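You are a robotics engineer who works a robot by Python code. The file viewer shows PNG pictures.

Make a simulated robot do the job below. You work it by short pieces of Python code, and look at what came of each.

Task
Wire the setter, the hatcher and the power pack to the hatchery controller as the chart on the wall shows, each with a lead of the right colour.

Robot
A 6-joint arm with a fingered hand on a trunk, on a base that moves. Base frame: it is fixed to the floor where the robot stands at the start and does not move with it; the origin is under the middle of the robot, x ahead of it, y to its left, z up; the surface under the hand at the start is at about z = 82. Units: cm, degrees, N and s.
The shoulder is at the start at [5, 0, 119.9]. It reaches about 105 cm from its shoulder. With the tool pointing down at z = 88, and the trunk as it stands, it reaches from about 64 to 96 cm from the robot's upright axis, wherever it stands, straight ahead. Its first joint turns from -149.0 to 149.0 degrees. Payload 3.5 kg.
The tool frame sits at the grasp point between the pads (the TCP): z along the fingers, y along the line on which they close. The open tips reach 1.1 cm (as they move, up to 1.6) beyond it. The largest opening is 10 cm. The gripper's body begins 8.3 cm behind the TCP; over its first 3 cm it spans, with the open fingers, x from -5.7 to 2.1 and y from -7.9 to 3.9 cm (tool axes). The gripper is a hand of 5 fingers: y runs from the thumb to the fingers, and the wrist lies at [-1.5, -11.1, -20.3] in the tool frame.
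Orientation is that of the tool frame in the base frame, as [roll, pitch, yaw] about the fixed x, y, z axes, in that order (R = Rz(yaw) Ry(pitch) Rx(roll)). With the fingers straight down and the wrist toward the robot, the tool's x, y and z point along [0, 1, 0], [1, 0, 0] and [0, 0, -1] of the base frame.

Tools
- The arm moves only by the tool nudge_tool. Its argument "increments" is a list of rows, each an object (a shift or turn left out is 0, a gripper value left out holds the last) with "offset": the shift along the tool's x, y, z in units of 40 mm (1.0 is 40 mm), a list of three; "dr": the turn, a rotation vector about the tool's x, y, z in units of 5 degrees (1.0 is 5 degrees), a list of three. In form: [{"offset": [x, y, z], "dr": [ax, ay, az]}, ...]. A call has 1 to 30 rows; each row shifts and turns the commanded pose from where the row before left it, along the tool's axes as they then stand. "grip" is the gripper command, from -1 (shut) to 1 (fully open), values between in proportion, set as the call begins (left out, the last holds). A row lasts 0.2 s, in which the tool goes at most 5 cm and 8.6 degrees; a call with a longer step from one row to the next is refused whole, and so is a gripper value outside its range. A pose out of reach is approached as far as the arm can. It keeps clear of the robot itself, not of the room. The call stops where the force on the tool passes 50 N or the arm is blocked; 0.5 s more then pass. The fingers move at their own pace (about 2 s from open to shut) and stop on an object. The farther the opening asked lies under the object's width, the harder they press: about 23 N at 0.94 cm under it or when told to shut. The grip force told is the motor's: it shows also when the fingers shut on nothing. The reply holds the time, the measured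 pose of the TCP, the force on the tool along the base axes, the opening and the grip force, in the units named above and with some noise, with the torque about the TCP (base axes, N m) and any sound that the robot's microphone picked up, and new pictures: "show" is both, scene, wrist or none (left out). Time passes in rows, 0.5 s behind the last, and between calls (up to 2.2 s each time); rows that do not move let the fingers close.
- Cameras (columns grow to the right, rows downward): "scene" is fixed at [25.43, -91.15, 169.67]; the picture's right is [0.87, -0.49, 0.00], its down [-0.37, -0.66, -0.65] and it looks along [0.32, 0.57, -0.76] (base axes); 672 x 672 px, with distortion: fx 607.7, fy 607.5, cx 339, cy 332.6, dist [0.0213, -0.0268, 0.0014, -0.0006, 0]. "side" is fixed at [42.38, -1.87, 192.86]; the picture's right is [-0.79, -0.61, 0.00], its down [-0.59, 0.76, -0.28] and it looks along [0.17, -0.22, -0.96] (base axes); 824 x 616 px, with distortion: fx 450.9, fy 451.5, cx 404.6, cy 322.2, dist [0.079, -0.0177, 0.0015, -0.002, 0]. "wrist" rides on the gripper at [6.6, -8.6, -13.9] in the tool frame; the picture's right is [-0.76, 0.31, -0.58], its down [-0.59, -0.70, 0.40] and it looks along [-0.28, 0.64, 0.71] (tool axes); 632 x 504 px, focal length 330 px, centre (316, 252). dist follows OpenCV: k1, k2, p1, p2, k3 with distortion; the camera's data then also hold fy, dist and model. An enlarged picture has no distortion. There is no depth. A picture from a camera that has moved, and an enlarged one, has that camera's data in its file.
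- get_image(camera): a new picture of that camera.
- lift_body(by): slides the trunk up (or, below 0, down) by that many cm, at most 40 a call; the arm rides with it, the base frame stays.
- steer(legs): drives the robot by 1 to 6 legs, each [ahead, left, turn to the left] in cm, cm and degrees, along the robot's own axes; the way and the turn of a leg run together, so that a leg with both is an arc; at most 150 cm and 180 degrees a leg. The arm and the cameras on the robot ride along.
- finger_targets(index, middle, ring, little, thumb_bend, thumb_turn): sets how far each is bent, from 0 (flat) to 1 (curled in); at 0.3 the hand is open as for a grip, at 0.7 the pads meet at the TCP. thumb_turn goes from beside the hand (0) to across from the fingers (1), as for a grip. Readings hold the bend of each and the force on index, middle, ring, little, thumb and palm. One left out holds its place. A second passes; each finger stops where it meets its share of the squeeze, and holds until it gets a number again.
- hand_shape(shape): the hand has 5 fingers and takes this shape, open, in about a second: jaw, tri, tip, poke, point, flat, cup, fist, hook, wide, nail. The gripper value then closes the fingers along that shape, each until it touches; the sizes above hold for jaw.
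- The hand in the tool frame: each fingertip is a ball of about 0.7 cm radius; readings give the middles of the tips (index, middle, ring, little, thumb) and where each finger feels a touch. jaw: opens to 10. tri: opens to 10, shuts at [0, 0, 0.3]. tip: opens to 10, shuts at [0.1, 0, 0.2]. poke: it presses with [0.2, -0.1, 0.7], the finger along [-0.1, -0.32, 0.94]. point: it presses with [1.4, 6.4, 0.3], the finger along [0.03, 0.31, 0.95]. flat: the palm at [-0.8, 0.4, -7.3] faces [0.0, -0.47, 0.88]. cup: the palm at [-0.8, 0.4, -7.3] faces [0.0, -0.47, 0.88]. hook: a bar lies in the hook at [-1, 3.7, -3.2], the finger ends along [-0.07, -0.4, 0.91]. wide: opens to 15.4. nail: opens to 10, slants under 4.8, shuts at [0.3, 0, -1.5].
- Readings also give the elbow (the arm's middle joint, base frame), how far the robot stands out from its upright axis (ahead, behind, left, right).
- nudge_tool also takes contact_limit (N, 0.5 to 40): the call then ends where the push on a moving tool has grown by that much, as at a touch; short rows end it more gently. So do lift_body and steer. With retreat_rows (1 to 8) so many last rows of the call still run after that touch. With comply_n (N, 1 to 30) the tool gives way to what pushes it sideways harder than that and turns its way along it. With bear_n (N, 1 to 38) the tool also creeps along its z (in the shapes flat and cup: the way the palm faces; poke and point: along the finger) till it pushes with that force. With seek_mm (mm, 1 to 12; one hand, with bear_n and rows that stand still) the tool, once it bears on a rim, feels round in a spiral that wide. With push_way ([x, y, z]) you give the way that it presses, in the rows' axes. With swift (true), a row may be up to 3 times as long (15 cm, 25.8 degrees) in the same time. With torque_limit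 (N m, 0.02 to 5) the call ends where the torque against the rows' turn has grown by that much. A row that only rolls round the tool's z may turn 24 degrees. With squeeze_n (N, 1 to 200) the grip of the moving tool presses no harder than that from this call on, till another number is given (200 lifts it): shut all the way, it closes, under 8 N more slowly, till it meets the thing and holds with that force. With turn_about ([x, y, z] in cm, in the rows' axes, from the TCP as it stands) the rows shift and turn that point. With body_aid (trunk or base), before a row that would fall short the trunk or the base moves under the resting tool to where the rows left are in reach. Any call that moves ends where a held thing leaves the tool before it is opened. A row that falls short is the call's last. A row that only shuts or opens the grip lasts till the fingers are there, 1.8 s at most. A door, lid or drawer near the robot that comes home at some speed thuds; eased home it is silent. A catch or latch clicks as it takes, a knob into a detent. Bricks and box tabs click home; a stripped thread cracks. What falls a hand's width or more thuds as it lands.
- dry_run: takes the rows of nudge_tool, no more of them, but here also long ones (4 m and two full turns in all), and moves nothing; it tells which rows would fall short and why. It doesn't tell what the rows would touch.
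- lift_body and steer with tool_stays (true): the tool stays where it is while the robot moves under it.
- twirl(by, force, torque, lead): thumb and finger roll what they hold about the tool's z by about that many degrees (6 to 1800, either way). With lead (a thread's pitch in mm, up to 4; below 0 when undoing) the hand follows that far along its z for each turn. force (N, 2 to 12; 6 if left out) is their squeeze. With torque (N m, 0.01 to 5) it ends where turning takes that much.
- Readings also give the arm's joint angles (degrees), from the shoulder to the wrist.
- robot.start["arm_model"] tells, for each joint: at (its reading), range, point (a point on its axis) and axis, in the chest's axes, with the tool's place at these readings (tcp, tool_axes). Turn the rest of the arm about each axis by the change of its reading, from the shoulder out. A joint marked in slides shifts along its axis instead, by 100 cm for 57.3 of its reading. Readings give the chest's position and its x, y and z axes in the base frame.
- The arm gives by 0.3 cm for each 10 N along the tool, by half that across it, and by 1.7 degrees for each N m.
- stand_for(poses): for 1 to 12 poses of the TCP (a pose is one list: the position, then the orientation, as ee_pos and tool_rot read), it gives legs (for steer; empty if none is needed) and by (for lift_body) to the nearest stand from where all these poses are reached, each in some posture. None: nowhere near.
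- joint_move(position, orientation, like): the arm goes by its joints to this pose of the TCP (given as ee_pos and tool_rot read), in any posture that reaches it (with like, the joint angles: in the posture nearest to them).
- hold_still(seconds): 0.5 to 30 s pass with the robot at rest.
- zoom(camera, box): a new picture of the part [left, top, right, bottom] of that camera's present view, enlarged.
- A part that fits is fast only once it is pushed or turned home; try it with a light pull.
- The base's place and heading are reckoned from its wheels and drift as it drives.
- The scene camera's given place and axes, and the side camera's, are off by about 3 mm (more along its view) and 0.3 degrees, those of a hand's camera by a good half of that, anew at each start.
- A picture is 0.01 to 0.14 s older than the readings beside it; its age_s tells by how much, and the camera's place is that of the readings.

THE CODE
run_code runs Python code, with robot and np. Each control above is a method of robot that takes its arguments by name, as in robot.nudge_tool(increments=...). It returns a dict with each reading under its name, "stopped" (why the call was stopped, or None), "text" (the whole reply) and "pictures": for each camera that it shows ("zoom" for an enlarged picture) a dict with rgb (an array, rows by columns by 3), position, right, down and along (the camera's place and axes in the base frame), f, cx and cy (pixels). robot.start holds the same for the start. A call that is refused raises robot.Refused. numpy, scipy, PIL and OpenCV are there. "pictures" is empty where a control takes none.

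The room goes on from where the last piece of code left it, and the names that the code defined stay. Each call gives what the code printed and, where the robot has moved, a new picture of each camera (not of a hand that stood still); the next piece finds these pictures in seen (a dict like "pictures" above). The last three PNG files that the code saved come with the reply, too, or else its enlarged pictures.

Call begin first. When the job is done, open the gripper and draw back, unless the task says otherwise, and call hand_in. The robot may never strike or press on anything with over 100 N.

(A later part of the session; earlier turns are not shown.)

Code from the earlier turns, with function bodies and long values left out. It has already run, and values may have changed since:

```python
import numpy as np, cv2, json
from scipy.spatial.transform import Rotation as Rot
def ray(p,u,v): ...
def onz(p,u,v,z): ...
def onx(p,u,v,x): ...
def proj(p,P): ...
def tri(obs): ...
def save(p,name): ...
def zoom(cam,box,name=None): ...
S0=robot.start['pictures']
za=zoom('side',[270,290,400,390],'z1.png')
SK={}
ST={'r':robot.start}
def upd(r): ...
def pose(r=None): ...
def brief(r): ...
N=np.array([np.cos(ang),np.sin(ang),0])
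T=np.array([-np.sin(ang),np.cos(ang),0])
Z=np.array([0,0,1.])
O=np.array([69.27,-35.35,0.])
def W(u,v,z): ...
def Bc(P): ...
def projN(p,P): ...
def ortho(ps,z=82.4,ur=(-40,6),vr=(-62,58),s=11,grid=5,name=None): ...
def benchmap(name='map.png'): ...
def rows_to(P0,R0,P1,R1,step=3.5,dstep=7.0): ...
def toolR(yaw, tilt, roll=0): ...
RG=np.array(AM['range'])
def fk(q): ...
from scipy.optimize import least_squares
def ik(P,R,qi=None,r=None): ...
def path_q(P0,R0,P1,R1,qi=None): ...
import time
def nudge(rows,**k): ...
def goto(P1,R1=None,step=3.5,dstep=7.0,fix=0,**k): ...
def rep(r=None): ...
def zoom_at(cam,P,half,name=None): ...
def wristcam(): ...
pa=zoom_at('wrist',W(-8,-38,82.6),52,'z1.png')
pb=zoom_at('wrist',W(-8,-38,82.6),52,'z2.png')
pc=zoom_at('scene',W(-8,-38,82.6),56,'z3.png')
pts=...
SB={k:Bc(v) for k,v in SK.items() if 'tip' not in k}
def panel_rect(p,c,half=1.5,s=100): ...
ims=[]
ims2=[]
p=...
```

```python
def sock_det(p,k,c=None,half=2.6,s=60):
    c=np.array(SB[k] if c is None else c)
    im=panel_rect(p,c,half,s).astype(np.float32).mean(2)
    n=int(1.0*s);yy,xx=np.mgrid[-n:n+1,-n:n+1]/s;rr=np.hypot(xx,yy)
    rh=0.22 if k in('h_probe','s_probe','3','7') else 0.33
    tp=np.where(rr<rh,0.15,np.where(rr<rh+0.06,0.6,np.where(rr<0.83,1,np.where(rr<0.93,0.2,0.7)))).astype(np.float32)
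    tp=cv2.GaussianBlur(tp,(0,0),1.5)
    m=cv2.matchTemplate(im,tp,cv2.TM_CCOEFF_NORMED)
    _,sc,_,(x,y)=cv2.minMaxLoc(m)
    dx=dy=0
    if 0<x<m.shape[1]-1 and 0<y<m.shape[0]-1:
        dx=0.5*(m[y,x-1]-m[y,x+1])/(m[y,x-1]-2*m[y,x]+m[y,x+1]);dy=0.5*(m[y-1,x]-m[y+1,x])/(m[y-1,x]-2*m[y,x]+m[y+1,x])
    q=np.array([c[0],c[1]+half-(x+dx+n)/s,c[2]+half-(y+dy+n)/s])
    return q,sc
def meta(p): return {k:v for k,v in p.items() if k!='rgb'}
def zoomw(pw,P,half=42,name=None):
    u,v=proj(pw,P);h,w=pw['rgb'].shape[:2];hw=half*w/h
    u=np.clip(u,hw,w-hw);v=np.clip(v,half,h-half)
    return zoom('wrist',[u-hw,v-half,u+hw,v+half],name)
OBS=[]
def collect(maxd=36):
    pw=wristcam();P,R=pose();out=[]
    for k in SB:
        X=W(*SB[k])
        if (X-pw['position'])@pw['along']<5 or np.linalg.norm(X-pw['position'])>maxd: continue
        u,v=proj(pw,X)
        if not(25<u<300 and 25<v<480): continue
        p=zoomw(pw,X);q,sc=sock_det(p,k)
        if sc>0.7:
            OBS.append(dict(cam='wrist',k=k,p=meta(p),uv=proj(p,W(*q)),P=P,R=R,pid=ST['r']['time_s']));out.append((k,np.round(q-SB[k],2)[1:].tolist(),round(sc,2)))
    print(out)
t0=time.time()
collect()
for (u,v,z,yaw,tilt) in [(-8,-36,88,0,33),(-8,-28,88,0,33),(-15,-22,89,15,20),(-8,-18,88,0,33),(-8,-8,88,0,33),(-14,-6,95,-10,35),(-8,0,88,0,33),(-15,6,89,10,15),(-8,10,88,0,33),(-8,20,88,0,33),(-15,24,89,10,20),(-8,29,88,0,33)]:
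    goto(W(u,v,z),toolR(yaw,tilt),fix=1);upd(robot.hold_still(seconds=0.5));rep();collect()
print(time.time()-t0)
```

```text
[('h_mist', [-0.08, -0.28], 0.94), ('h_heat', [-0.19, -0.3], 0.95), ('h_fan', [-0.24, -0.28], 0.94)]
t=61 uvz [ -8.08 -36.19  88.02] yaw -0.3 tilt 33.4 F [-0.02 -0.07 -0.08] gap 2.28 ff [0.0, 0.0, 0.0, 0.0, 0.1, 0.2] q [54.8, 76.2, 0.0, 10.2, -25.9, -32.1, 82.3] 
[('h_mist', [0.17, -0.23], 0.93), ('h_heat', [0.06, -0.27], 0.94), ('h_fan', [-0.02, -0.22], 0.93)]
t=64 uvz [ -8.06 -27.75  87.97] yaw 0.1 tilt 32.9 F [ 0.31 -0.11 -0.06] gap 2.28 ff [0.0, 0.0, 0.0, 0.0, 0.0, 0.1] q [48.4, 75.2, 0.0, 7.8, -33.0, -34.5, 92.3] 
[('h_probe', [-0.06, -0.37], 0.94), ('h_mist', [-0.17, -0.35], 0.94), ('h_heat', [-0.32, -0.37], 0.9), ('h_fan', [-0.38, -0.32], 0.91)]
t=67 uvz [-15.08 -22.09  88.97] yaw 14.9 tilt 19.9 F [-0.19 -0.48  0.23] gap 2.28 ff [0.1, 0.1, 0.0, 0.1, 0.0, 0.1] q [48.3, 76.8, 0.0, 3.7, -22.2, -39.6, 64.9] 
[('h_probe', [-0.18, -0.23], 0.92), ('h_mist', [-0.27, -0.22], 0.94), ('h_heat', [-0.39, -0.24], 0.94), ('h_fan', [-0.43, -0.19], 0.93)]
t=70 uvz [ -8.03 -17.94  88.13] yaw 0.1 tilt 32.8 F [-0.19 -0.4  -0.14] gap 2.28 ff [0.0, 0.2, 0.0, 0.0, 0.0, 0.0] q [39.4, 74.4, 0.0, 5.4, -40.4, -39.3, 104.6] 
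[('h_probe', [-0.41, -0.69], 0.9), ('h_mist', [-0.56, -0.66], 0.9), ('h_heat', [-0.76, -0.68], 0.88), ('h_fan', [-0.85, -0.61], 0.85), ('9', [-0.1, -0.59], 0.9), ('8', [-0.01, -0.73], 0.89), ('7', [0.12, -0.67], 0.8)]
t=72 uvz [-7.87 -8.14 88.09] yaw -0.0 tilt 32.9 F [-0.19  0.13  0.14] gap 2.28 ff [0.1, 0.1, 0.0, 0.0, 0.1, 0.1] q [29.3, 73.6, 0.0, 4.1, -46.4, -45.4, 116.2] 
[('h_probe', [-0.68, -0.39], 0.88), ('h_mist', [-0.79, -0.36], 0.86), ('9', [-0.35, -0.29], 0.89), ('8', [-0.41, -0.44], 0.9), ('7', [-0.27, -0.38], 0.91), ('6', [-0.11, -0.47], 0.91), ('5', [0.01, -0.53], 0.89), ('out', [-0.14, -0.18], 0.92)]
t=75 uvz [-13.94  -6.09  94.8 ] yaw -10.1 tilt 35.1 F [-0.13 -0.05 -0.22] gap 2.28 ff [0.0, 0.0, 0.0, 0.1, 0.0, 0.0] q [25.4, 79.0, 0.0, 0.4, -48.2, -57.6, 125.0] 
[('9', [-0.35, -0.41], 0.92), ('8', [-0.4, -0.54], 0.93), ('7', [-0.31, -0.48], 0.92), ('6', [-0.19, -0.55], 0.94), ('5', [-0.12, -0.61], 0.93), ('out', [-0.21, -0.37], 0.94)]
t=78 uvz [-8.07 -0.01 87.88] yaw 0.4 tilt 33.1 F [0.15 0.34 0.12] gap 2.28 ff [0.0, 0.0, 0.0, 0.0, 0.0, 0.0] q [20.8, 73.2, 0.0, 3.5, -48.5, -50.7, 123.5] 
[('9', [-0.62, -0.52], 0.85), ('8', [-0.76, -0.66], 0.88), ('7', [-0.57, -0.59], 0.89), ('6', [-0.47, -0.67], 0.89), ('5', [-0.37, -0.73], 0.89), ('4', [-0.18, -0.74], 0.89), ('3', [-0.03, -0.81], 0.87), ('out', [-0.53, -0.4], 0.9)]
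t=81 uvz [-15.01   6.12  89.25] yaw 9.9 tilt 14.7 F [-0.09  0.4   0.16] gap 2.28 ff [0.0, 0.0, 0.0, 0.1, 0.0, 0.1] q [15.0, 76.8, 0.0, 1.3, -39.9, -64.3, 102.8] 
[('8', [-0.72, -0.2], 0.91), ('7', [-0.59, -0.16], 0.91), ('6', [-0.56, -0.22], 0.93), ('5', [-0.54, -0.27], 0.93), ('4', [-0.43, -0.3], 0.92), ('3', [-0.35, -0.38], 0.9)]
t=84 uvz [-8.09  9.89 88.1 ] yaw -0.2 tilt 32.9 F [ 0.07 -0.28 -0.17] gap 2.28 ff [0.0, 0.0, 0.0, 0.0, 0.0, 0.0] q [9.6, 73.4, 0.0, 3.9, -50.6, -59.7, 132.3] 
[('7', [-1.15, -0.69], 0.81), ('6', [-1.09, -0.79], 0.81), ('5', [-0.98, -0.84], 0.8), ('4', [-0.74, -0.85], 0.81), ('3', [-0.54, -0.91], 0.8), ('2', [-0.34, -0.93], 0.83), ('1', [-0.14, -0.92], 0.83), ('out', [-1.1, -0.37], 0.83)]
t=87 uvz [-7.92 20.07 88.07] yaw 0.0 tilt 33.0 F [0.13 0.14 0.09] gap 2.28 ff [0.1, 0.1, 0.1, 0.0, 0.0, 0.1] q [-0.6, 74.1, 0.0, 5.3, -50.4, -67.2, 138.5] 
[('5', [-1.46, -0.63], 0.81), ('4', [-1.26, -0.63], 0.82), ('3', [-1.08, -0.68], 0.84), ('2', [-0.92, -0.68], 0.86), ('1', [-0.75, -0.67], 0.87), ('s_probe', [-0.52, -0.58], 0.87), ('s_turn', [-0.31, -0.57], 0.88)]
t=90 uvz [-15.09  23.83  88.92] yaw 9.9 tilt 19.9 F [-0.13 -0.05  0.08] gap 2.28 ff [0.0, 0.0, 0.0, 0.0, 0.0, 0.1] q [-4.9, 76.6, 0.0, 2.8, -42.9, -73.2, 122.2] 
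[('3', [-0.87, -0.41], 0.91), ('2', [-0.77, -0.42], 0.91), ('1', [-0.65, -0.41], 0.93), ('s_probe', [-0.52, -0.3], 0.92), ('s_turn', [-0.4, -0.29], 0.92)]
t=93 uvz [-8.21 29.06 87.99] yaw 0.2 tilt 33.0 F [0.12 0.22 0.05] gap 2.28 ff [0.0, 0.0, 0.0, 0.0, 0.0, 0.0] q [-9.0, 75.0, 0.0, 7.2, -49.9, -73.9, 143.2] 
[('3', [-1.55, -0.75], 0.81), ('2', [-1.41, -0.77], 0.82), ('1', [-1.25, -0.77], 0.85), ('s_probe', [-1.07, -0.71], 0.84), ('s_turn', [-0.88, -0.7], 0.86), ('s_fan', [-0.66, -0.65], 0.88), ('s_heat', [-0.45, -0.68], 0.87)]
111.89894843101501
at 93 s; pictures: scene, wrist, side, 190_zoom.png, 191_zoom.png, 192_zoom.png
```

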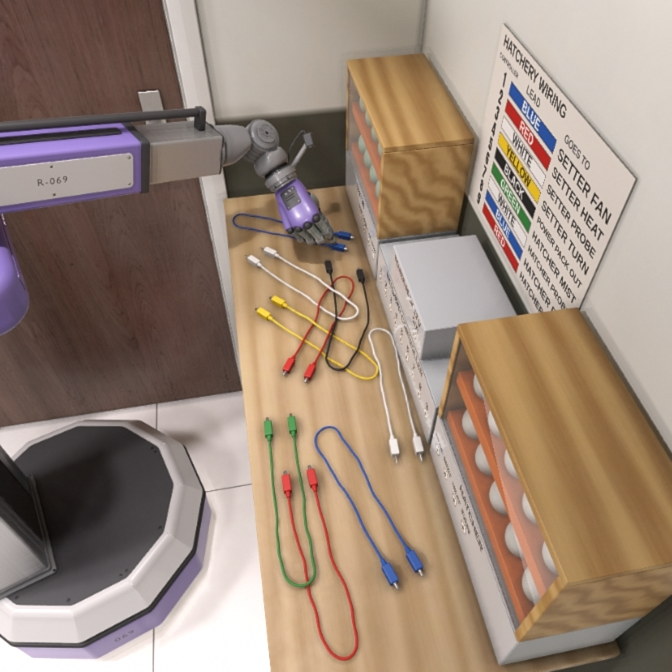

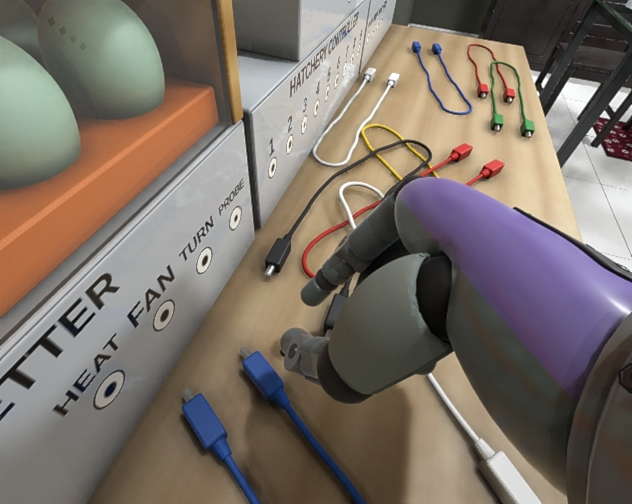

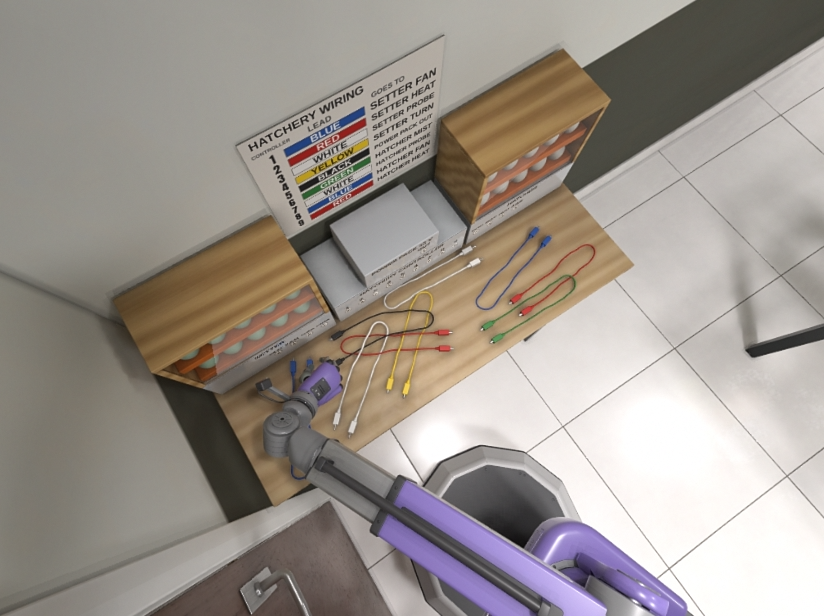

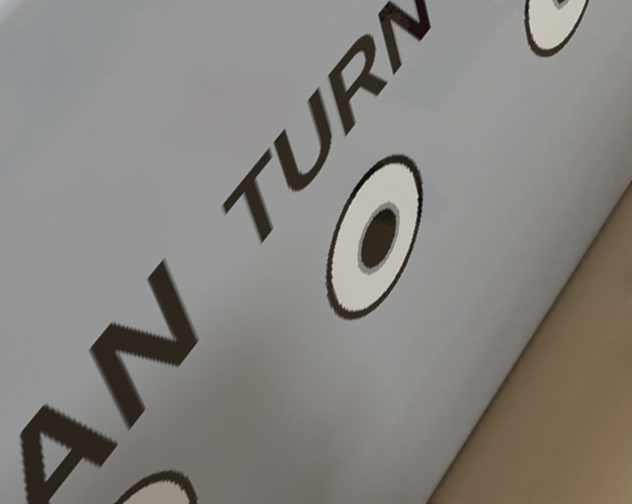

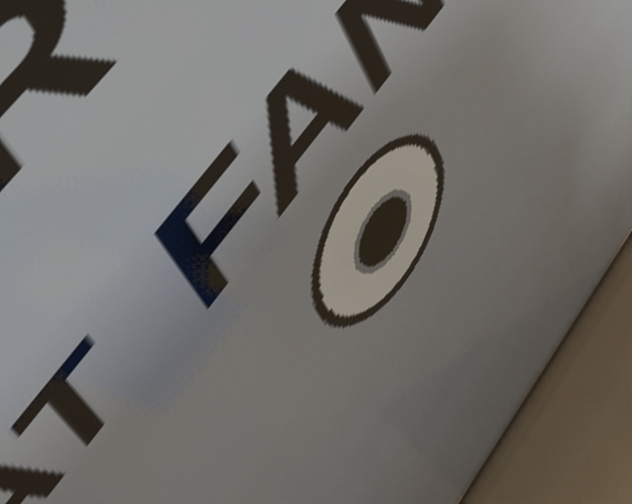

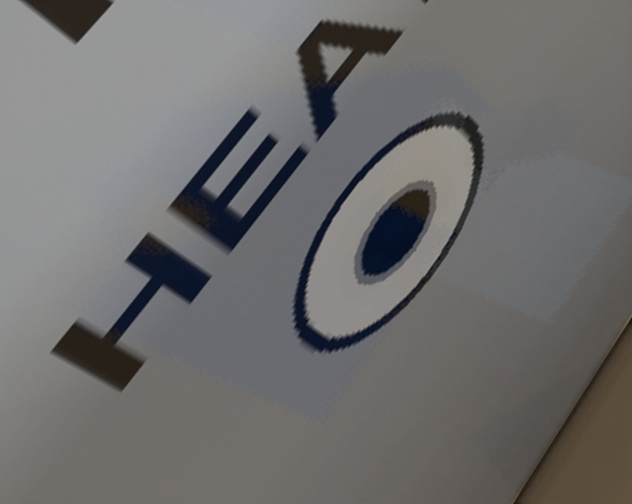

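```python
for k in SB:
    X=W(*SB[k])
    p=zoom_at('scene',X,56);q,sc=sock_det(p,k)
    s1=sc
    if sc>0.55: OBS.append(dict(cam='scene',k=k,p=meta(p),uv=proj(p,W(*q))))
    p=za if k.startswith('s_') else zoom_at('side',X,51)
    q2,sc=sock_det(p,k)
    if sc>0.55: OBS.append(dict(cam='side',k=k,p=meta(p),uv=proj(p,W(*q2))))
    print(k,round(s1,2),q-SB[k],round(sc,2),q2-SB[k])
def camRt(p): return np.stack([p['right'],p['down'],p['along']],1),np.array(p['position'],float)
def corr(p,d):
    Rc,t=camRt(p);q=dict(p)
    R2=Rc@Rot.from_rotvec(np.radians(d[3:6])).as_matrix();q['position']=t+Rc@d[:3]
    q['right'],q['down'],q['along']=R2.T
    return q
KS=list(SB);PID=sorted({o['pid'] for o in OBS if o['cam']=='wrist'})
def unpack(x):
    cams={'wrist':x[:6],'scene':x[6:12],'side':x[12:18]};S=x[18:18+3*len(KS)].reshape(-1,3);D=x[18+3*len(KS):].reshape(-1,6)
    return cams,S,D
def res(x):
    cams,S,D=unpack(x);out=[]
    for o in OBS:
        d=cams[o['cam']]
        if o['cam']=='wrist': d=d+D[PID.index(o['pid'])]
        p=corr(o['p'],d);X=W(*S[KS.index(o['k'])]);u,v=projN(p,X)
        dist=np.linalg.norm(X-p['position'])
        out+=list((np.array([u,v])-o['uv'])/p['f']*dist/(0.015 if o['cam']=='wrist' else 0.03))
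    out+=list(cams['wrist']/[.17,.17,.17,.17,.17,.17])+list(cams['scene']/[.3,.3,.6,.3,.3,.3])+list(cams['side']/[.3,.3,.6,.3,.3,.3])
    out+=list((D/[.04,.04,.04,.1,.1,.1]).ravel())
    return np.array(out)
x0=np.r_[np.zeros(18),np.array([SB[k] for k in KS]).ravel(),np.zeros(6*len(PID))]
sol=least_squares(res,x0,loss='soft_l1',f_scale=2)
CAM,S,D=unpack(sol.x)
print(CAM);print(np.sqrt(np.mean(sol.fun[:2*len(OBS)]**2)))
for k,s in zip(KS,S): print(k,s)
print(D)
save(seen['scene']['rgb'][:8,:8],'z1.png')
```

```text
h_probe 0.75 [ 0.   -0.62  1.1 ] 0.86 [ 0.   -0.4  -0.76]
h_mist 0.79 [ 0.   -0.55  1.1 ] 0.87 [ 0.   -0.45 -0.79]
h_heat 0.79 [ 0.   -0.46  1.03] 0.87 [ 0.   -0.53 -0.84]
h_fan 0.82 [ 0.  -0.4  1.1] 0.87 [ 0.   -0.52 -0.75]
9 0.75 [ 0.   -0.89  1.38] 0.85 [ 0.   -0.25 -0.59]
8 0.79 [ 0.   -0.75  1.08] 0.89 [ 0.   -0.31 -0.8 ]
7 0.77 [ 0.   -0.93  1.23] 0.88 [ 0.   -0.25 -0.7 ]
6 0.8 [ 0.   -0.71  1.02] 0.9 [ 0.   -0.18 -0.84]
5 0.81 [ 0.   -0.7   0.91] 0.89 [ 0.   -0.19 -0.95]
4 0.78 [ 0.   -0.71  0.88] 0.9 [ 0.   -0.13 -0.92]
3 0.8 [ 0.   -0.84  0.87] 0.88 [ 0.   -0.11 -0.96]
2 0.81 [ 0.   -0.85  0.81] 0.9 [ 0.   -0.1  -1.04]
1 0.8 [ 0.   -0.92  0.82] 0.91 [ 0.   -0.06 -1.04]
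out 0.8 [ 0.   -0.67  0.89] 0.89 [ 0.   -0.2  -0.81]
s_probe 0.77 [ 0.   -0.82  0.79] 0.89 [ 0.   -0.02 -1.03]
s_turn 0.76 [ 0.   -0.83  0.79] 0.9 [ 0.    0.03 -1.04]
s_fan 0.78 [ 0.   -1.05  0.9 ] 0.91 [ 0.    0.04 -0.94]
s_heat 0.77 [ 0.   -1.05  0.87] 0.91 [ 0.    0.1  -0.96]
{'wrist': array([-0.11, -0.02, -0.01, -0.01, -0.08, -0.08]), 'scene': array([-0.18,  0.07,  0.15,  0.07, -0.19, -0.06]), 'side': array([-0.02, -0.04,  0.58,  0.02, -0.01, -0.13])}
0.223174163108053
h_probe [ -0.23 -22.6   86.56]
h_mist [ -0.22 -26.81  86.57]
h_heat [ -0.2  -31.02  86.57]
h_fan [ -0.19 -35.22  86.56]
9 [ -0.26 -15.91  86.58]
8 [ -0.28 -11.92  86.57]
7 [-0.29 -7.92 86.57]
6 [-0.31 -3.93 86.58]
5 [-0.33  0.08 86.58]
4 [-0.35  4.08 86.59]
3 [-0.37  8.07 86.59]
2 [-0.39 12.09 86.6 ]
1 [-0.4  16.07 86.6 ]
out [-0.3  -5.94 94.97]
s_probe [-0.43 22.78 86.61]
s_turn [-0.45 26.98 86.62]
s_fan [-0.47 31.16 86.63]
s_heat [-0.49 35.35 86.65]
[[-0.02  0.01 -0.02  0.01 -0.07 -0.03]
 [ 0.04  0.01  0.06  0.03  0.09 -0.06]
 [ 0.01  0.03 -0.02 -0.04  0.02 -0.01]
 [-0.01 -0.01  0.01 -0.   -0.05 -0.03]
 [-0.03 -0.08 -0.01  0.08 -0.03  0.14]
 [ 0.02  0.03  0.04 -0.03  0.02  0.02]
 [-0.01  0.02 -0.05 -0.03 -0.02  0.  ]
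 [-0.   -0.05 -0.07  0.07  0.03  0.02]
 [-0.    0.06 -0.03 -0.1   0.01 -0.02]
 [-0.02 -0.1   0.07  0.04 -0.07  0.05]
 [ 0.02  0.04 -0.   -0.02  0.01 -0.09]
 [ 0.01 -0.01  0.07 -0.02  0.01 -0.04]
 [-0.    0.01 -0.03  0.    0.02  0.03]]
at 98 s; pictures: z1.png
```

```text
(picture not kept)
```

```python
SW={k:W(*s) for k,s in zip(KS,S)}
ang=np.radians(-18.66)
N=np.array([np.cos(ang),np.sin(ang),0]);T=np.array([-np.sin(ang),np.cos(ang),0])
O=SW['5']*[1,1,0];B=np.stack([N,T,Z],1)
SB={k:Bc(v) for k,v in SW.items()};print({k:np.round(v,2).tolist() for k,v in SB.items()})
def pic(cam):
    return corr(robot.get_image(camera=cam)['pictures'][cam],CAM[cam])
def zoom(cam,box,name=None):
    r=robot.zoom(camera=cam,box=[int(round(b)) for b in box]); p=corr(r['pictures']['zoom'],CAM[cam])
    if name: save(p,name)
    return p
WC0=dict(robot.start['pictures']['wrist']);Ps,Rs=pose(robot.start)
WT={'position':Rs.T@(WC0['position']-Ps),**{k:Rs.T@WC0[k] for k in('right','down','along')}}
print(WT)
def wristcam():
    P,R=pose();p=dict(WC0);p['position']=P+R@WT['position']
    for k in('right','down','along'): p[k]=R@WT[k]
    return corr(p,CAM['wrist'])
def benchmap(name='map.png'):
    ps=[pic('side')]+[zoom('side',b) for b in ([205,310,445,510],[310,235,550,425],[430,170,640,360])]
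    return ortho(ps,z=82.8,name=name)
def check_path(P1,R1):
    P0,R0=pose();qs=path_q(P0,R0,np.array(P1),R1)
    lo=qs.min(0);hi=qs.max(0);bad=[(i,round(lo[i],1),round(hi[i],1)) for i in(0,1,3,4,5,6) if lo[i]<RG[i,0]+0.1 or hi[i]>RG[i,1]-0.1]
    return bad,qs[-1],np.abs(qs[:,5]).min()
goto(W(-14,15,104),toolR(0,33));rep()
Pt=W(-8,0,135);a=S0['side']['position']-Pt;a/=np.linalg.norm(a)
up=-N-(-N@a)*a;up/=np.linalg.norm(up);th=np.radians(33)
x=np.cos(th)*a+np.sin(th)*up;z=np.sin(th)*a-np.cos(th)*up;Rt=np.stack([x,np.cross(z,x),z],1)
goto(W(-14,5,122),toolR(0,33));rep()
print(check_path(Pt,Rt))
```

```text
{'h_probe': [0.01, -22.68, 86.56], 'h_mist': [0.0, -26.89, 86.57], 'h_heat': [-0.0, -31.1, 86.57], 'h_fan': [-0.0, -35.29, 86.56], '9': [0.0, -15.98, 86.58], '8': [0.0, -12.0, 86.57], '7': [0.01, -8.0, 86.57], '6': [0.0, -4.01, 86.58], '5': [0.0, 0.0, 86.58], '4': [-0.0, 4.01, 86.59], '3': [-0.0, 7.99, 86.59], '2': [-0.0, 12.01, 86.6], '1': [-0.0, 16.0, 86.6], 'out': [0.01, -6.01, 94.97], 's_probe': [0.0, 22.7, 86.61], 's_turn': [-0.0, 26.9, 86.62], 's_fan': [-0.01, 31.09, 86.63], 's_heat': [-0.01, 35.27, 86.65]}
{'position': array([  6.65,  -8.61, -13.85]), 'right': array([-0.76,  0.31, -0.58]), 'down': array([-0.59, -0.7 ,  0.4 ]), 'along': array([-0.28,  0.64,  0.71])}
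t=102 uvz [-13.16  16.01 102.7 ] yaw 0.3 tilt 33.0 F [-0.06 -0.13  0.4 ] gap 2.28 ff [0.1, 0.0, 0.0, 0.1, 0.0, 0.0] q [1.7, 88.9, 0.0, 0.2, -46.3, -75.1, 124.9] 
t=103 uvz [-13.22  15.56 103.49] yaw 0.2 tilt 33.0 F [-0.66  0.09  0.  ] gap 2.28 ff [0.1, 0.0, 0.0, 0.0, 0.0, 0.1] q [2.2, 89.9, 0.0, 0.2, -46.1, -75.5, 123.9] 
([(3, np.float64(-4.7), np.float64(4.1)), (4, np.float64(-165.2), np.float64(-46.0)), (6, np.float64(123.9), np.float64(260.8))], array([  28.37,   84.1 ,    0.  ,    4.07, -165.23,  -66.99,  260.83]), np.float64(37.02365677847313))
at 103 s; pictures: scene, wrist, side
```

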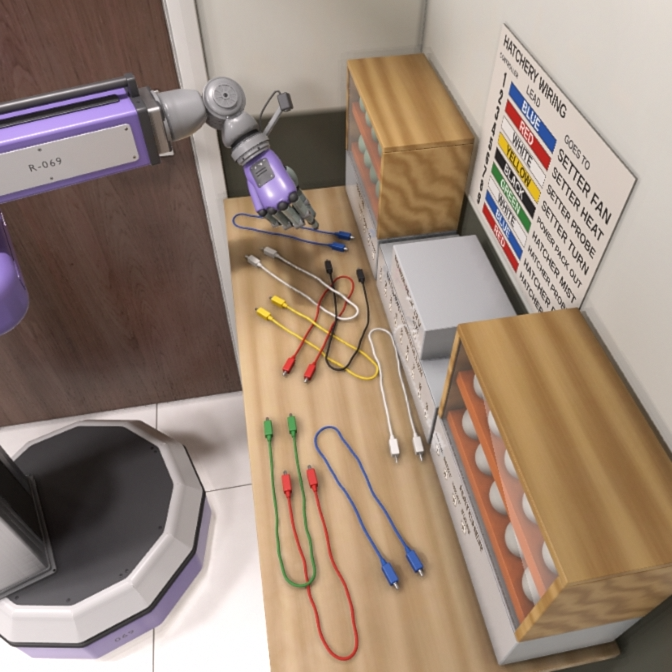

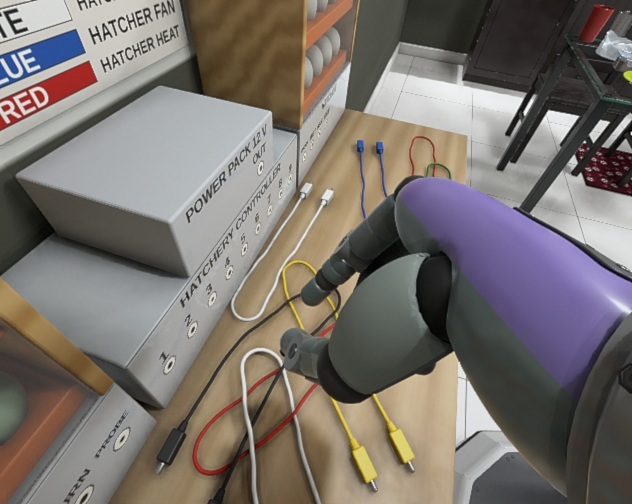

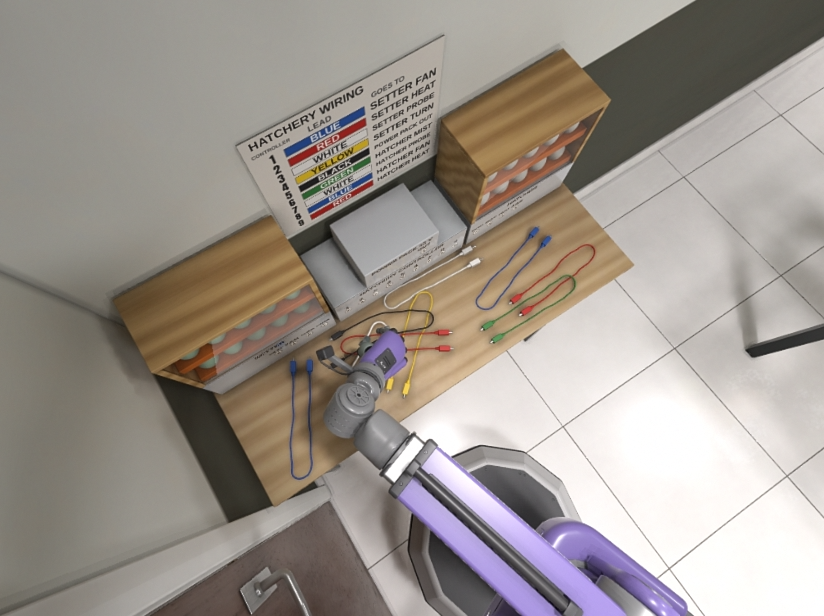

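```python
_goto=goto
def goto(P1,R1=None,force=False,**k):
    if R1 is None: R1=pose()[1]
    if not force and (np.linalg.norm(np.array(P1)-pose()[0])>3 or Rot.from_matrix(pose()[1].T@R1).magnitude()>0.1):
        bad,q,s=check_path(P1,R1)
        if bad: raise RuntimeError('path out of range %s end q %s'%(bad,q))
    return _goto(P1,R1,**k)
goto(W(-11,12,97),toolR(0,33));rep()
goto(W(-12,-25,100),toolR(0,33));rep()
Pt=W(-22,-35,125);a=S0['scene']['position']-Pt;a/=np.linalg.norm(a)
up=T-(T@a)*a;up/=np.linalg.norm(up);th=np.radians(33)
x=np.cos(th)*a+np.sin(th)*up;z=np.sin(th)*a-np.cos(th)*up;Rt=np.stack([x,np.cross(z,x),z],1)
print(check_path(Pt,Rt))
goto(W(-20,-35,115),toolR(-40,45));rep()
goto(Pt,Rt,fix=1);rep()
def tool_view(p,th=33,half=7,s=50,name=None,a0=0):
    P,R=pose();t=np.radians(th);av=R@[np.cos(t),0,np.sin(t)];upv=R@[np.sin(t),0,-np.cos(t)];yv=R[:,1]
    n=int(2*half*s);yy,hh=np.meshgrid(half-np.arange(n)/s,half+2-np.arange(n)/s)
    u,v=projN(p,P+a0*av+yy[...,None]*yv+hh[...,None]*upv)
    im=cv2.remap(p['rgb'],u.astype(np.float32),v.astype(np.float32),cv2.INTER_CUBIC)
    ov=im.copy()
    for g in range(-half-2,half+3):
        cv2.line(ov,(int((half-g)*s),0),(int((half-g)*s),n),(255,255,0) if g==0 else (0,255,255),1);cv2.line(ov,(0,int((half+2-g)*s)),(n,int((half+2-g)*s)),(255,255,0) if g==0 else (0,255,255),1)
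    for c in(-4,0,4): cv2.rectangle(ov,(int((half-c-.65)*s),int((half+2+0.03)*s)),(int((half-c+.65)*s),int((half+2+1.28)*s)),(255,0,0),2)
    im=cv2.addWeighted(ov,.4,im,.6,0)
    if name: save(im,name)
    return im
p=zoom_at('scene',Pt+2*up,90);tool_view(p,name='z1.png');
```

```text
Traceback (most recent call last):
  File "code16", line 9, in <module>
    goto(W(-11,12,97),toolR(0,33));rep()
    ~~~~^^^^^^^^^^^^^^^^^^^^^^^^^^
  File "code16", line 7, in goto
    if bad: raise RuntimeError('path out of range %s end q %s'%(bad,q))
            ^^^^^^^^^^^^^^^^^^^^^^^^^^^^^^^^^^^^^^^^^^^^^^^^^^^^^^^^^^^
RuntimeError: path out of range [(3, np.float64(0.1), np.float64(1.1))] end q [  6.83  82.26   0.     1.14 -47.35 -67.03 126.53]
at 103 s; pictures: none, as the robot has not moved
```

```python
def check_path(P1,R1):
    P0,R0=pose();qs=path_q(P0,R0,np.array(P1),R1)[1:]
    lo=qs.min(0);hi=qs.max(0);bad=[(i,round(float(lo[i]),1),round(float(hi[i]),1)) for i in(0,1,3,4,5,6) if lo[i]<RG[i,0]+0.15 or hi[i]>RG[i,1]-0.15]
    return bad,qs[-1],np.abs(qs[:,5]).min()
goto(W(-10,12,96),toolR(0,33));rep()
goto(W(-11,-25,96),toolR(0,33));rep()
Pt=W(-22,-35,125);a=S0['scene']['position']-Pt;a/=np.linalg.norm(a)
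up=T-(T@a)*a;up/=np.linalg.norm(up);th=np.radians(33)
x=np.cos(th)*a+np.sin(th)*up;z=np.sin(th)*a-np.cos(th)*up;Rt=np.stack([x,np.cross(z,x),z],1)
def tool_view(p,th=33,half=7,s=50,name=None,a0=0):
    P,R=pose();t=np.radians(th);av=R@[np.cos(t),0,np.sin(t)];upv=R@[np.sin(t),0,-np.cos(t)];yv=R[:,1]
    n=int(2*half*s);yy,hh=np.meshgrid(half-np.arange(n)/s,half+2-np.arange(n)/s)
    u,v=projN(p,P+a0*av+yy[...,None]*yv+hh[...,None]*upv)
    im=cv2.remap(p['rgb'],u.astype(np.float32),v.astype(np.float32),cv2.INTER_CUBIC)
    ov=im.copy()
    for g in range(-half-2,half+3):
        cv2.line(ov,(int((half-g)*s),0),(int((half-g)*s),n),(255,255,0) if g==0 else (0,255,255),1);cv2.line(ov,(0,int((half+2-g)*s)),(n,int((half+2-g)*s)),(255,255,0) if g==0 else (0,255,255),1)
    for c in(-4,0,4): cv2.rectangle(ov,(int((half-c-.65)*s),int((half+2+0.03)*s)),(int((half-c+.65)*s),int((half+2+1.28)*s)),(255,0,0),2)
    im=cv2.addWeighted(ov,.4,im,.6,0)
    if name: save(im,name)
    return im
goto(W(-20,-38,110),toolR(-30,40));rep()
print(check_path(Pt,Rt))
goto(Pt,Rt,fix=1);rep()
p=zoom_at('scene',Pt+2*up,100);tool_view(p,name='z1.png');
```

```text
t=106 uvz [-9.68 11.86 96.06] yaw -0.3 tilt 33.0 F [-0.31 -0.32 -0.6 ] gap 2.28 ff [0.0, 0.0, 0.0, 0.0, 0.0, 0.0] q [7.3, 81.5, 0.0, 2.0, -47.5, -66.5, 127.0] 
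t=109 uvz [-11.13 -24.96  96.11] yaw -0.2 tilt 32.8 F [ 0.51  0.07 -0.1 ] gap 2.28 ff [0.1, 0.0, 0.1, 0.0, 0.0, 0.1] q [47.4, 82.2, 0.0, 4.5, -29.4, -41.2, 87.7] 
t=111 uvz [-19.99 -38.27 110.04] yaw -30.0 tilt 40.1 F [0.31 0.63 1.1 ] gap 2.28 ff [0.0, 0.1, 0.1, 0.1, 0.0, 0.0] q [55.9, 94.9, 0.0, 5.0, -38.5, -57.8, 106.7] 
([(6, 126.6, 176.3)], array([  42.96,   94.14,   -0.  ,   10.94,  -87.75, -102.85,  176.27]), np.float64(62.391538248154816))
Traceback (most recent call last):
  File "code17", line 25, in <module>
    goto(Pt,Rt,fix=1);rep()
    ~~~~^^^^^^^^^^^^^
  File "code16", line 7, in goto
    if bad: raise RuntimeError('path out of range %s end q %s'%(bad,q))
            ^^^^^^^^^^^^^^^^^^^^^^^^^^^^^^^^^^^^^^^^^^^^^^^^^^^^^^^^^^^
RuntimeError: path out of range [(6, 126.6, 176.3)] end q [  42.96   94.14   -0.     10.94  -87.75 -102.85  176.27]
at 111 s; pictures: scene, wrist, side
```

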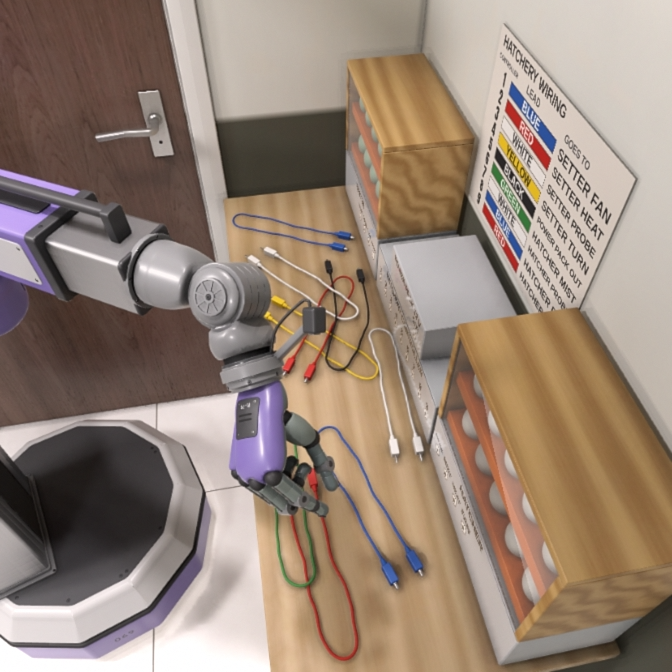

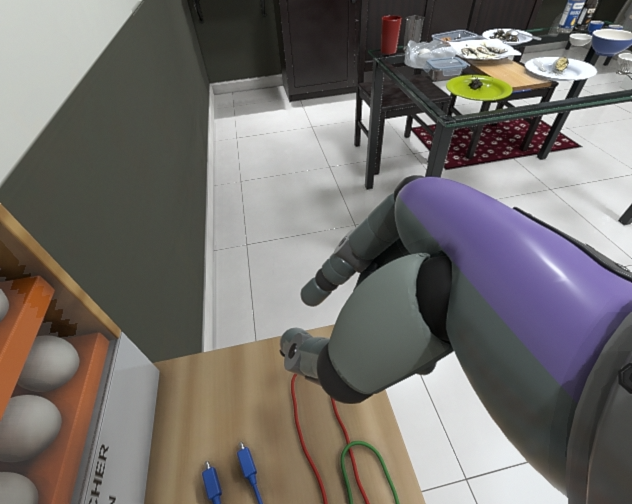

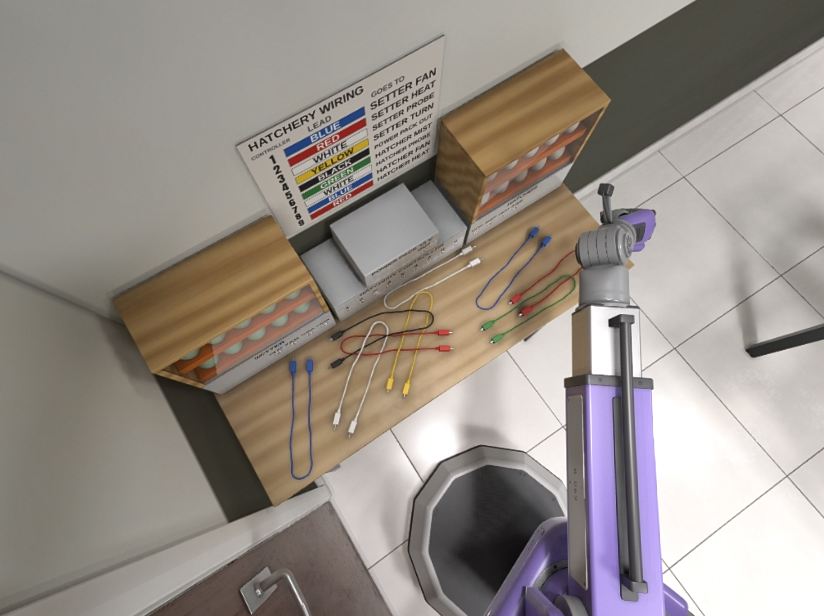

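```python
for g in (20,30,40):
    up=np.cos(np.radians(g))*T-np.sin(np.radians(g))*N;up=up-(up@a)*a;up/=np.linalg.norm(up)
    x=np.cos(th)*a+np.sin(th)*up;z=np.sin(th)*a-np.cos(th)*up;Rt=np.stack([x,np.cross(z,x),z],1)
    c=check_path(Pt,Rt);print(g,c)
    if not c[0] and c[1][6]<168: break
goto(Pt,Rt,fix=1);rep()
p=zoom_at('scene',Pt+2*up,110);tool_view(p,name='z1.png');
```

```text
20 ([(6, 129.4, 184.9)], array([ 43.74,  96.23,  -0.  ,   6.49, -80.18, -82.13, 184.94]), np.float64(58.68501544207738))
30 ([(6, 128.1, 188.4)], array([ 45.15,  96.7 ,   0.  ,   4.48, -77.25, -71.19, 188.42]), np.float64(56.156780560787105))
40 ([(6, 126.5, 191.5)], array([ 47.14,  96.74,   0.  ,   2.76, -74.77, -60.15, 191.52]), np.float64(52.65285263169219))
Traceback (most recent call last):
  File "code18", line 7, in <module>
    goto(Pt,Rt,fix=1);rep()
    ~~~~^^^^^^^^^^^^^
  File "code16", line 7, in goto
    if bad: raise RuntimeError('path out of range %s end q %s'%(bad,q))
            ^^^^^^^^^^^^^^^^^^^^^^^^^^^^^^^^^^^^^^^^^^^^^^^^^^^^^^^^^^^
RuntimeError: path out of range [(6, 126.5, 191.5)] end q [ 47.14  96.74   0.     2.76 -74.77 -60.15 191.52]
at 111 s; pictures: none, as the robot has not moved
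```

```python
best=None
for Pb in [(-22,-35,125),(-30,-35,120),(-35,-40,120),(-25,-25,115),(-30,-25,112),(-35,-35,112)]:
  for g in (10,0,-10):
    Pt=W(*Pb);a=S0['scene']['position']-Pt;a/=np.linalg.norm(a)
    up=np.cos(np.radians(g))*T-np.sin(np.radians(g))*N;up=up-(up@a)*a;up/=np.linalg.norm(up)
    x=np.cos(th)*a+np.sin(th)*up;z=np.sin(th)*a-np.cos(th)*up;Rt=np.stack([x,np.cross(z,x),z],1)
    c=check_path(Pt,Rt);wr=Bc(Pt+Rt@[-1.5,-11.1,-20.3])
    if not c[0] and wr[0]<-10:
        print(Pb,g,c[1],wr)
        m=min(172-c[1][6],115+c[1][5])
        if best is None or m>best[0]: best=(m,Pt,Rt,up)
_,Pt,Rt,up=best
goto(Pt,Rt,fix=1);rep()
p=zoom_at('scene',Pt+2*up,100);tool_view(p,name='z1.png');
```

```text
(-30, -35, 120) -10 [  46.87   85.64   -0.      8.67  -99.11 -108.13  171.65] [-16.41 -16.86 115.12]
t=117 uvz [-29.92 -35.13 119.94] yaw -99.9 tilt 76.3 F [ 0.54 -0.03 -0.6 ] gap 2.28 ff [0.0, 0.1, 0.0, 0.1, 0.1, 0.1] q [46.8, 85.6, 0.0, 8.7, -99.2, -108.1, 172.0]
at 117 s; pictures: scene, wrist, side, z1.png
```

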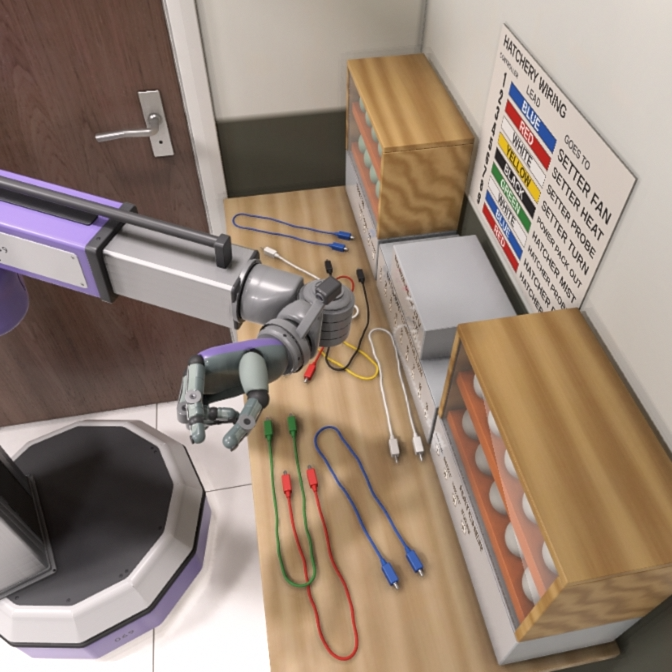

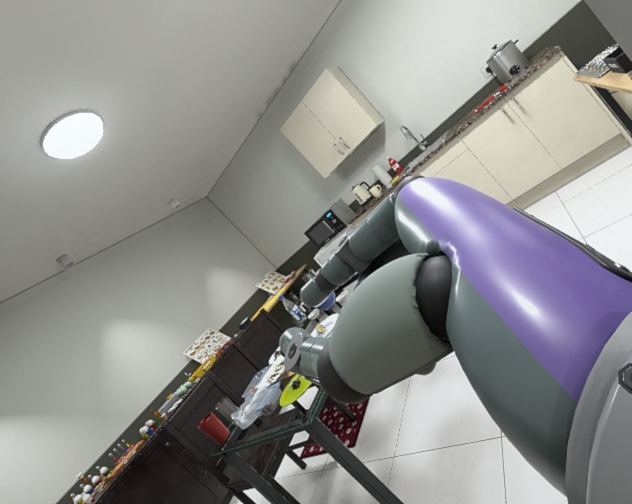

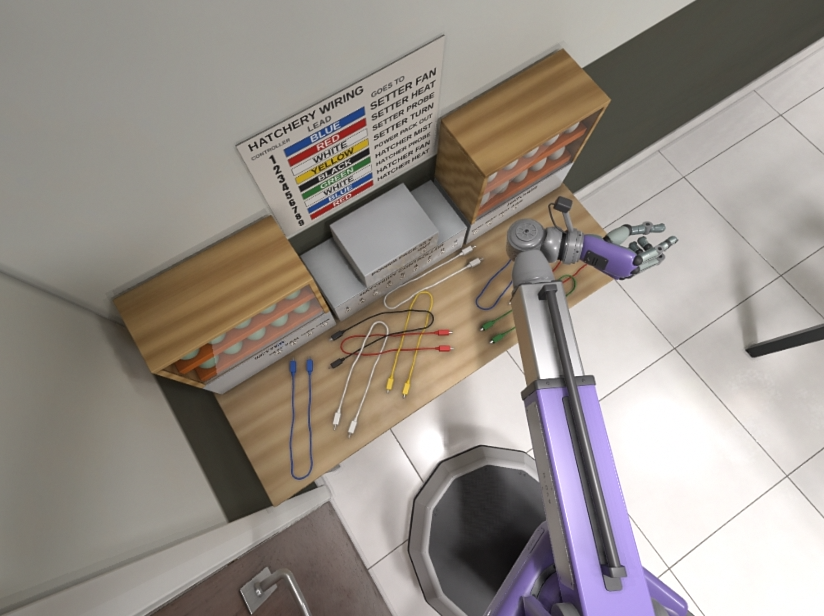

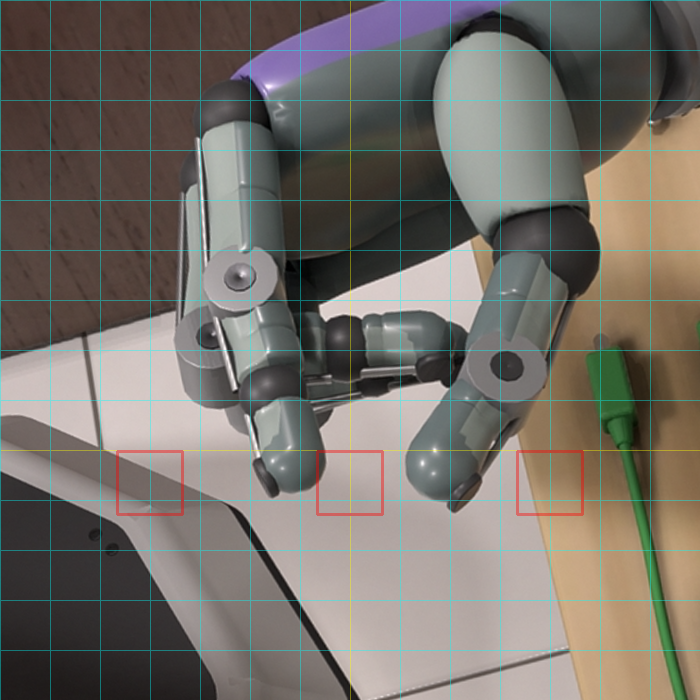

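```python
goto(W(-20,-38,108),toolR(-20,38));goto(W(-14,-24,90),toolR(20,30),fix=1);rep()
from scipy.optimize import minimize
PL,PW,PH=2.75,1.3,1.25
def cmask(rgb,col):
    im=cv2.GaussianBlur(rgb,(0,0),1.0).astype(np.float32);r,g,b=im[...,0],im[...,1],im[...,2];mx=im.max(2);mn=im.min(2);sat=(mx-mn)/(mx+1)
    if col=='blue': m=(b>1.3*r)&(b>1.15*g)&(b>25)
    if col=='red': m=(r>1.9*g)&(r>1.9*b)&(r>35)
    if col=='green': m=(g>1.2*r)&(g>1.2*b)&(g>20)
    if col=='yellow': m=(b<0.42*g)&(g>0.68*r)&(r>70)
    if col=='white': m=(sat<0.2)&(mx>85)
    if col=='black': m=(sat<0.22)&(mx<75)
    return m
def _box(L,Wd,H,r=0.12):
    pts=[]
    for sx in(-1,1):
        for sy in(-1,1):
            for sz in(-1,1):
                c=np.array([sx*(L/2-r),sy*(Wd/2-r),sz*(H/2-r)])
                for d in([1,0,0],[0,1,0],[0,0,1],[.7,.7,0],[.7,0,.7],[0,.7,.7],[.58,.58,.58]): pts.append(c+r*np.array(d)*[sx,sy,sz])
    return np.array(pts)
def _cone(x0,r0,x1,r1):
    t=np.linspace(0,2*np.pi,12,endpoint=False)
    return np.vstack([np.c_[np.full(12,x0),r0*np.cos(t),r0*np.sin(t)],np.c_[np.full(12,x1),r1*np.cos(t),r1*np.sin(t)]])
BODY=_box(PL,PW,PH);BOOT=_cone(-PL/2,0.46,-PL/2-0.95,0.3)
def pinpts(col):
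    L,r=(1.4,0.175) if col=='white' else (1.0,0.27)
    return np.vstack([_cone(PL/2,r,PL/2+L-r*0.7,r),_cone(PL/2+L-r*0.7,r,PL/2+L,r*0.4)])
def hull(p,pts,C,Rp):
    u,v=projN(p,C+pts@Rp.T);return cv2.convexHull(np.c_[u,v].astype(np.float32))[:,0]
def sil(p,parts,C,Rp):
    m=np.zeros(p['rgb'].shape[:2],np.uint8)
    for pts in parts: cv2.fillConvexPoly(m,np.round(hull(p,pts,C,Rp)*16).astype(np.int32),255,cv2.LINE_AA,4)
    return m
def draw_plug(p,C,Rp,col,im=None):
    im=p['rgb'].copy() if im is None else im
    for pts in(BODY,BOOT,pinpts(col)): cv2.polylines(im,[np.round(hull(p,pts,C,Rp)*16).astype(np.int32)],True,(255,0,255),1,cv2.LINE_AA,4)
    return im
def plugR(yaw,pitch=0,roll=0): return B@Rot.from_euler('ZYX',[yaw,-pitch,roll],degrees=True).as_matrix()
ZT=82.0
def fit_table(ps,col,u,v,yaw,rng=0.8):
    if isinstance(ps,dict): ps=[ps]
    ws=[(cmask(p['rgb'],col).astype(np.float32)-0.5)/(p['f']/np.linalg.norm(W(u,v,ZT)-p['position']))**2 for p in ps]
    def cost(x):
        return -sum(float((w*sil(p,(BODY,BOOT),W(x[0],x[1],ZT+PH/2),plugR(x[2]*20))).sum())/255 for p,w in zip(ps,ws))
    g=np.arange(-rng,rng+.01,0.4)
    x=min(([u+a,v+b,yaw/20] for a in g for b in g),key=cost)
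    for st in(0.3,0.1):
        x=minimize(cost,x,method='Nelder-Mead',options=dict(initial_simplex=np.vstack([x,x+st*np.eye(3)]),xatol=0.004,fatol=1e-4)).x
    C=W(x[0],x[1],ZT+PH/2);Rp=plugR(x[2]*20);m=sil(ps[0],(BODY,BOOT),C,Rp)>127
    fill=cmask(ps[0]['rgb'],col)[m].mean()
    return (x[0],x[1],x[2]*20),fill,[draw_plug(p,C,Rp,col) for p in ps]
t0=time.time();ims=[]
for col,g in [('white',(-5.7,-19.2,-90)),('white',(-1.7,-19.5,-90)),('blue',(-7.2,-37.3,-75))]:
    p=zoomw(wristcam(),W(g[0],g[1],82.6),55);f,fill,im=fit_table(p,col,*g);print(col,np.array(f),fill);ims.append(im[0][::1,::1])
save(np.hstack(ims),'z1.png');print(time.time()-t0)
```

```text
t=124 uvz [-14.26 -24.16  90.14] yaw 20.4 tilt 30.1 F [-0.19  0.25 -0.7 ] gap 2.28 ff [0.0, 0.0, 0.1, 0.0, 0.1, 0.1] q [54.0, 76.4, 0.0, 3.7, -0.7, -30.4, 45.1] 
white [ -5.75 -18.85 -94.29] 0.9633684976355038
white [ -1.81 -19.17 -91.87] 0.9313046937151949
blue [ -7.34 -36.98 -72.56] 0.9205262594929939
5.4059669971466064
at 126 s; pictures: scene, wrist, side, z1.png
```

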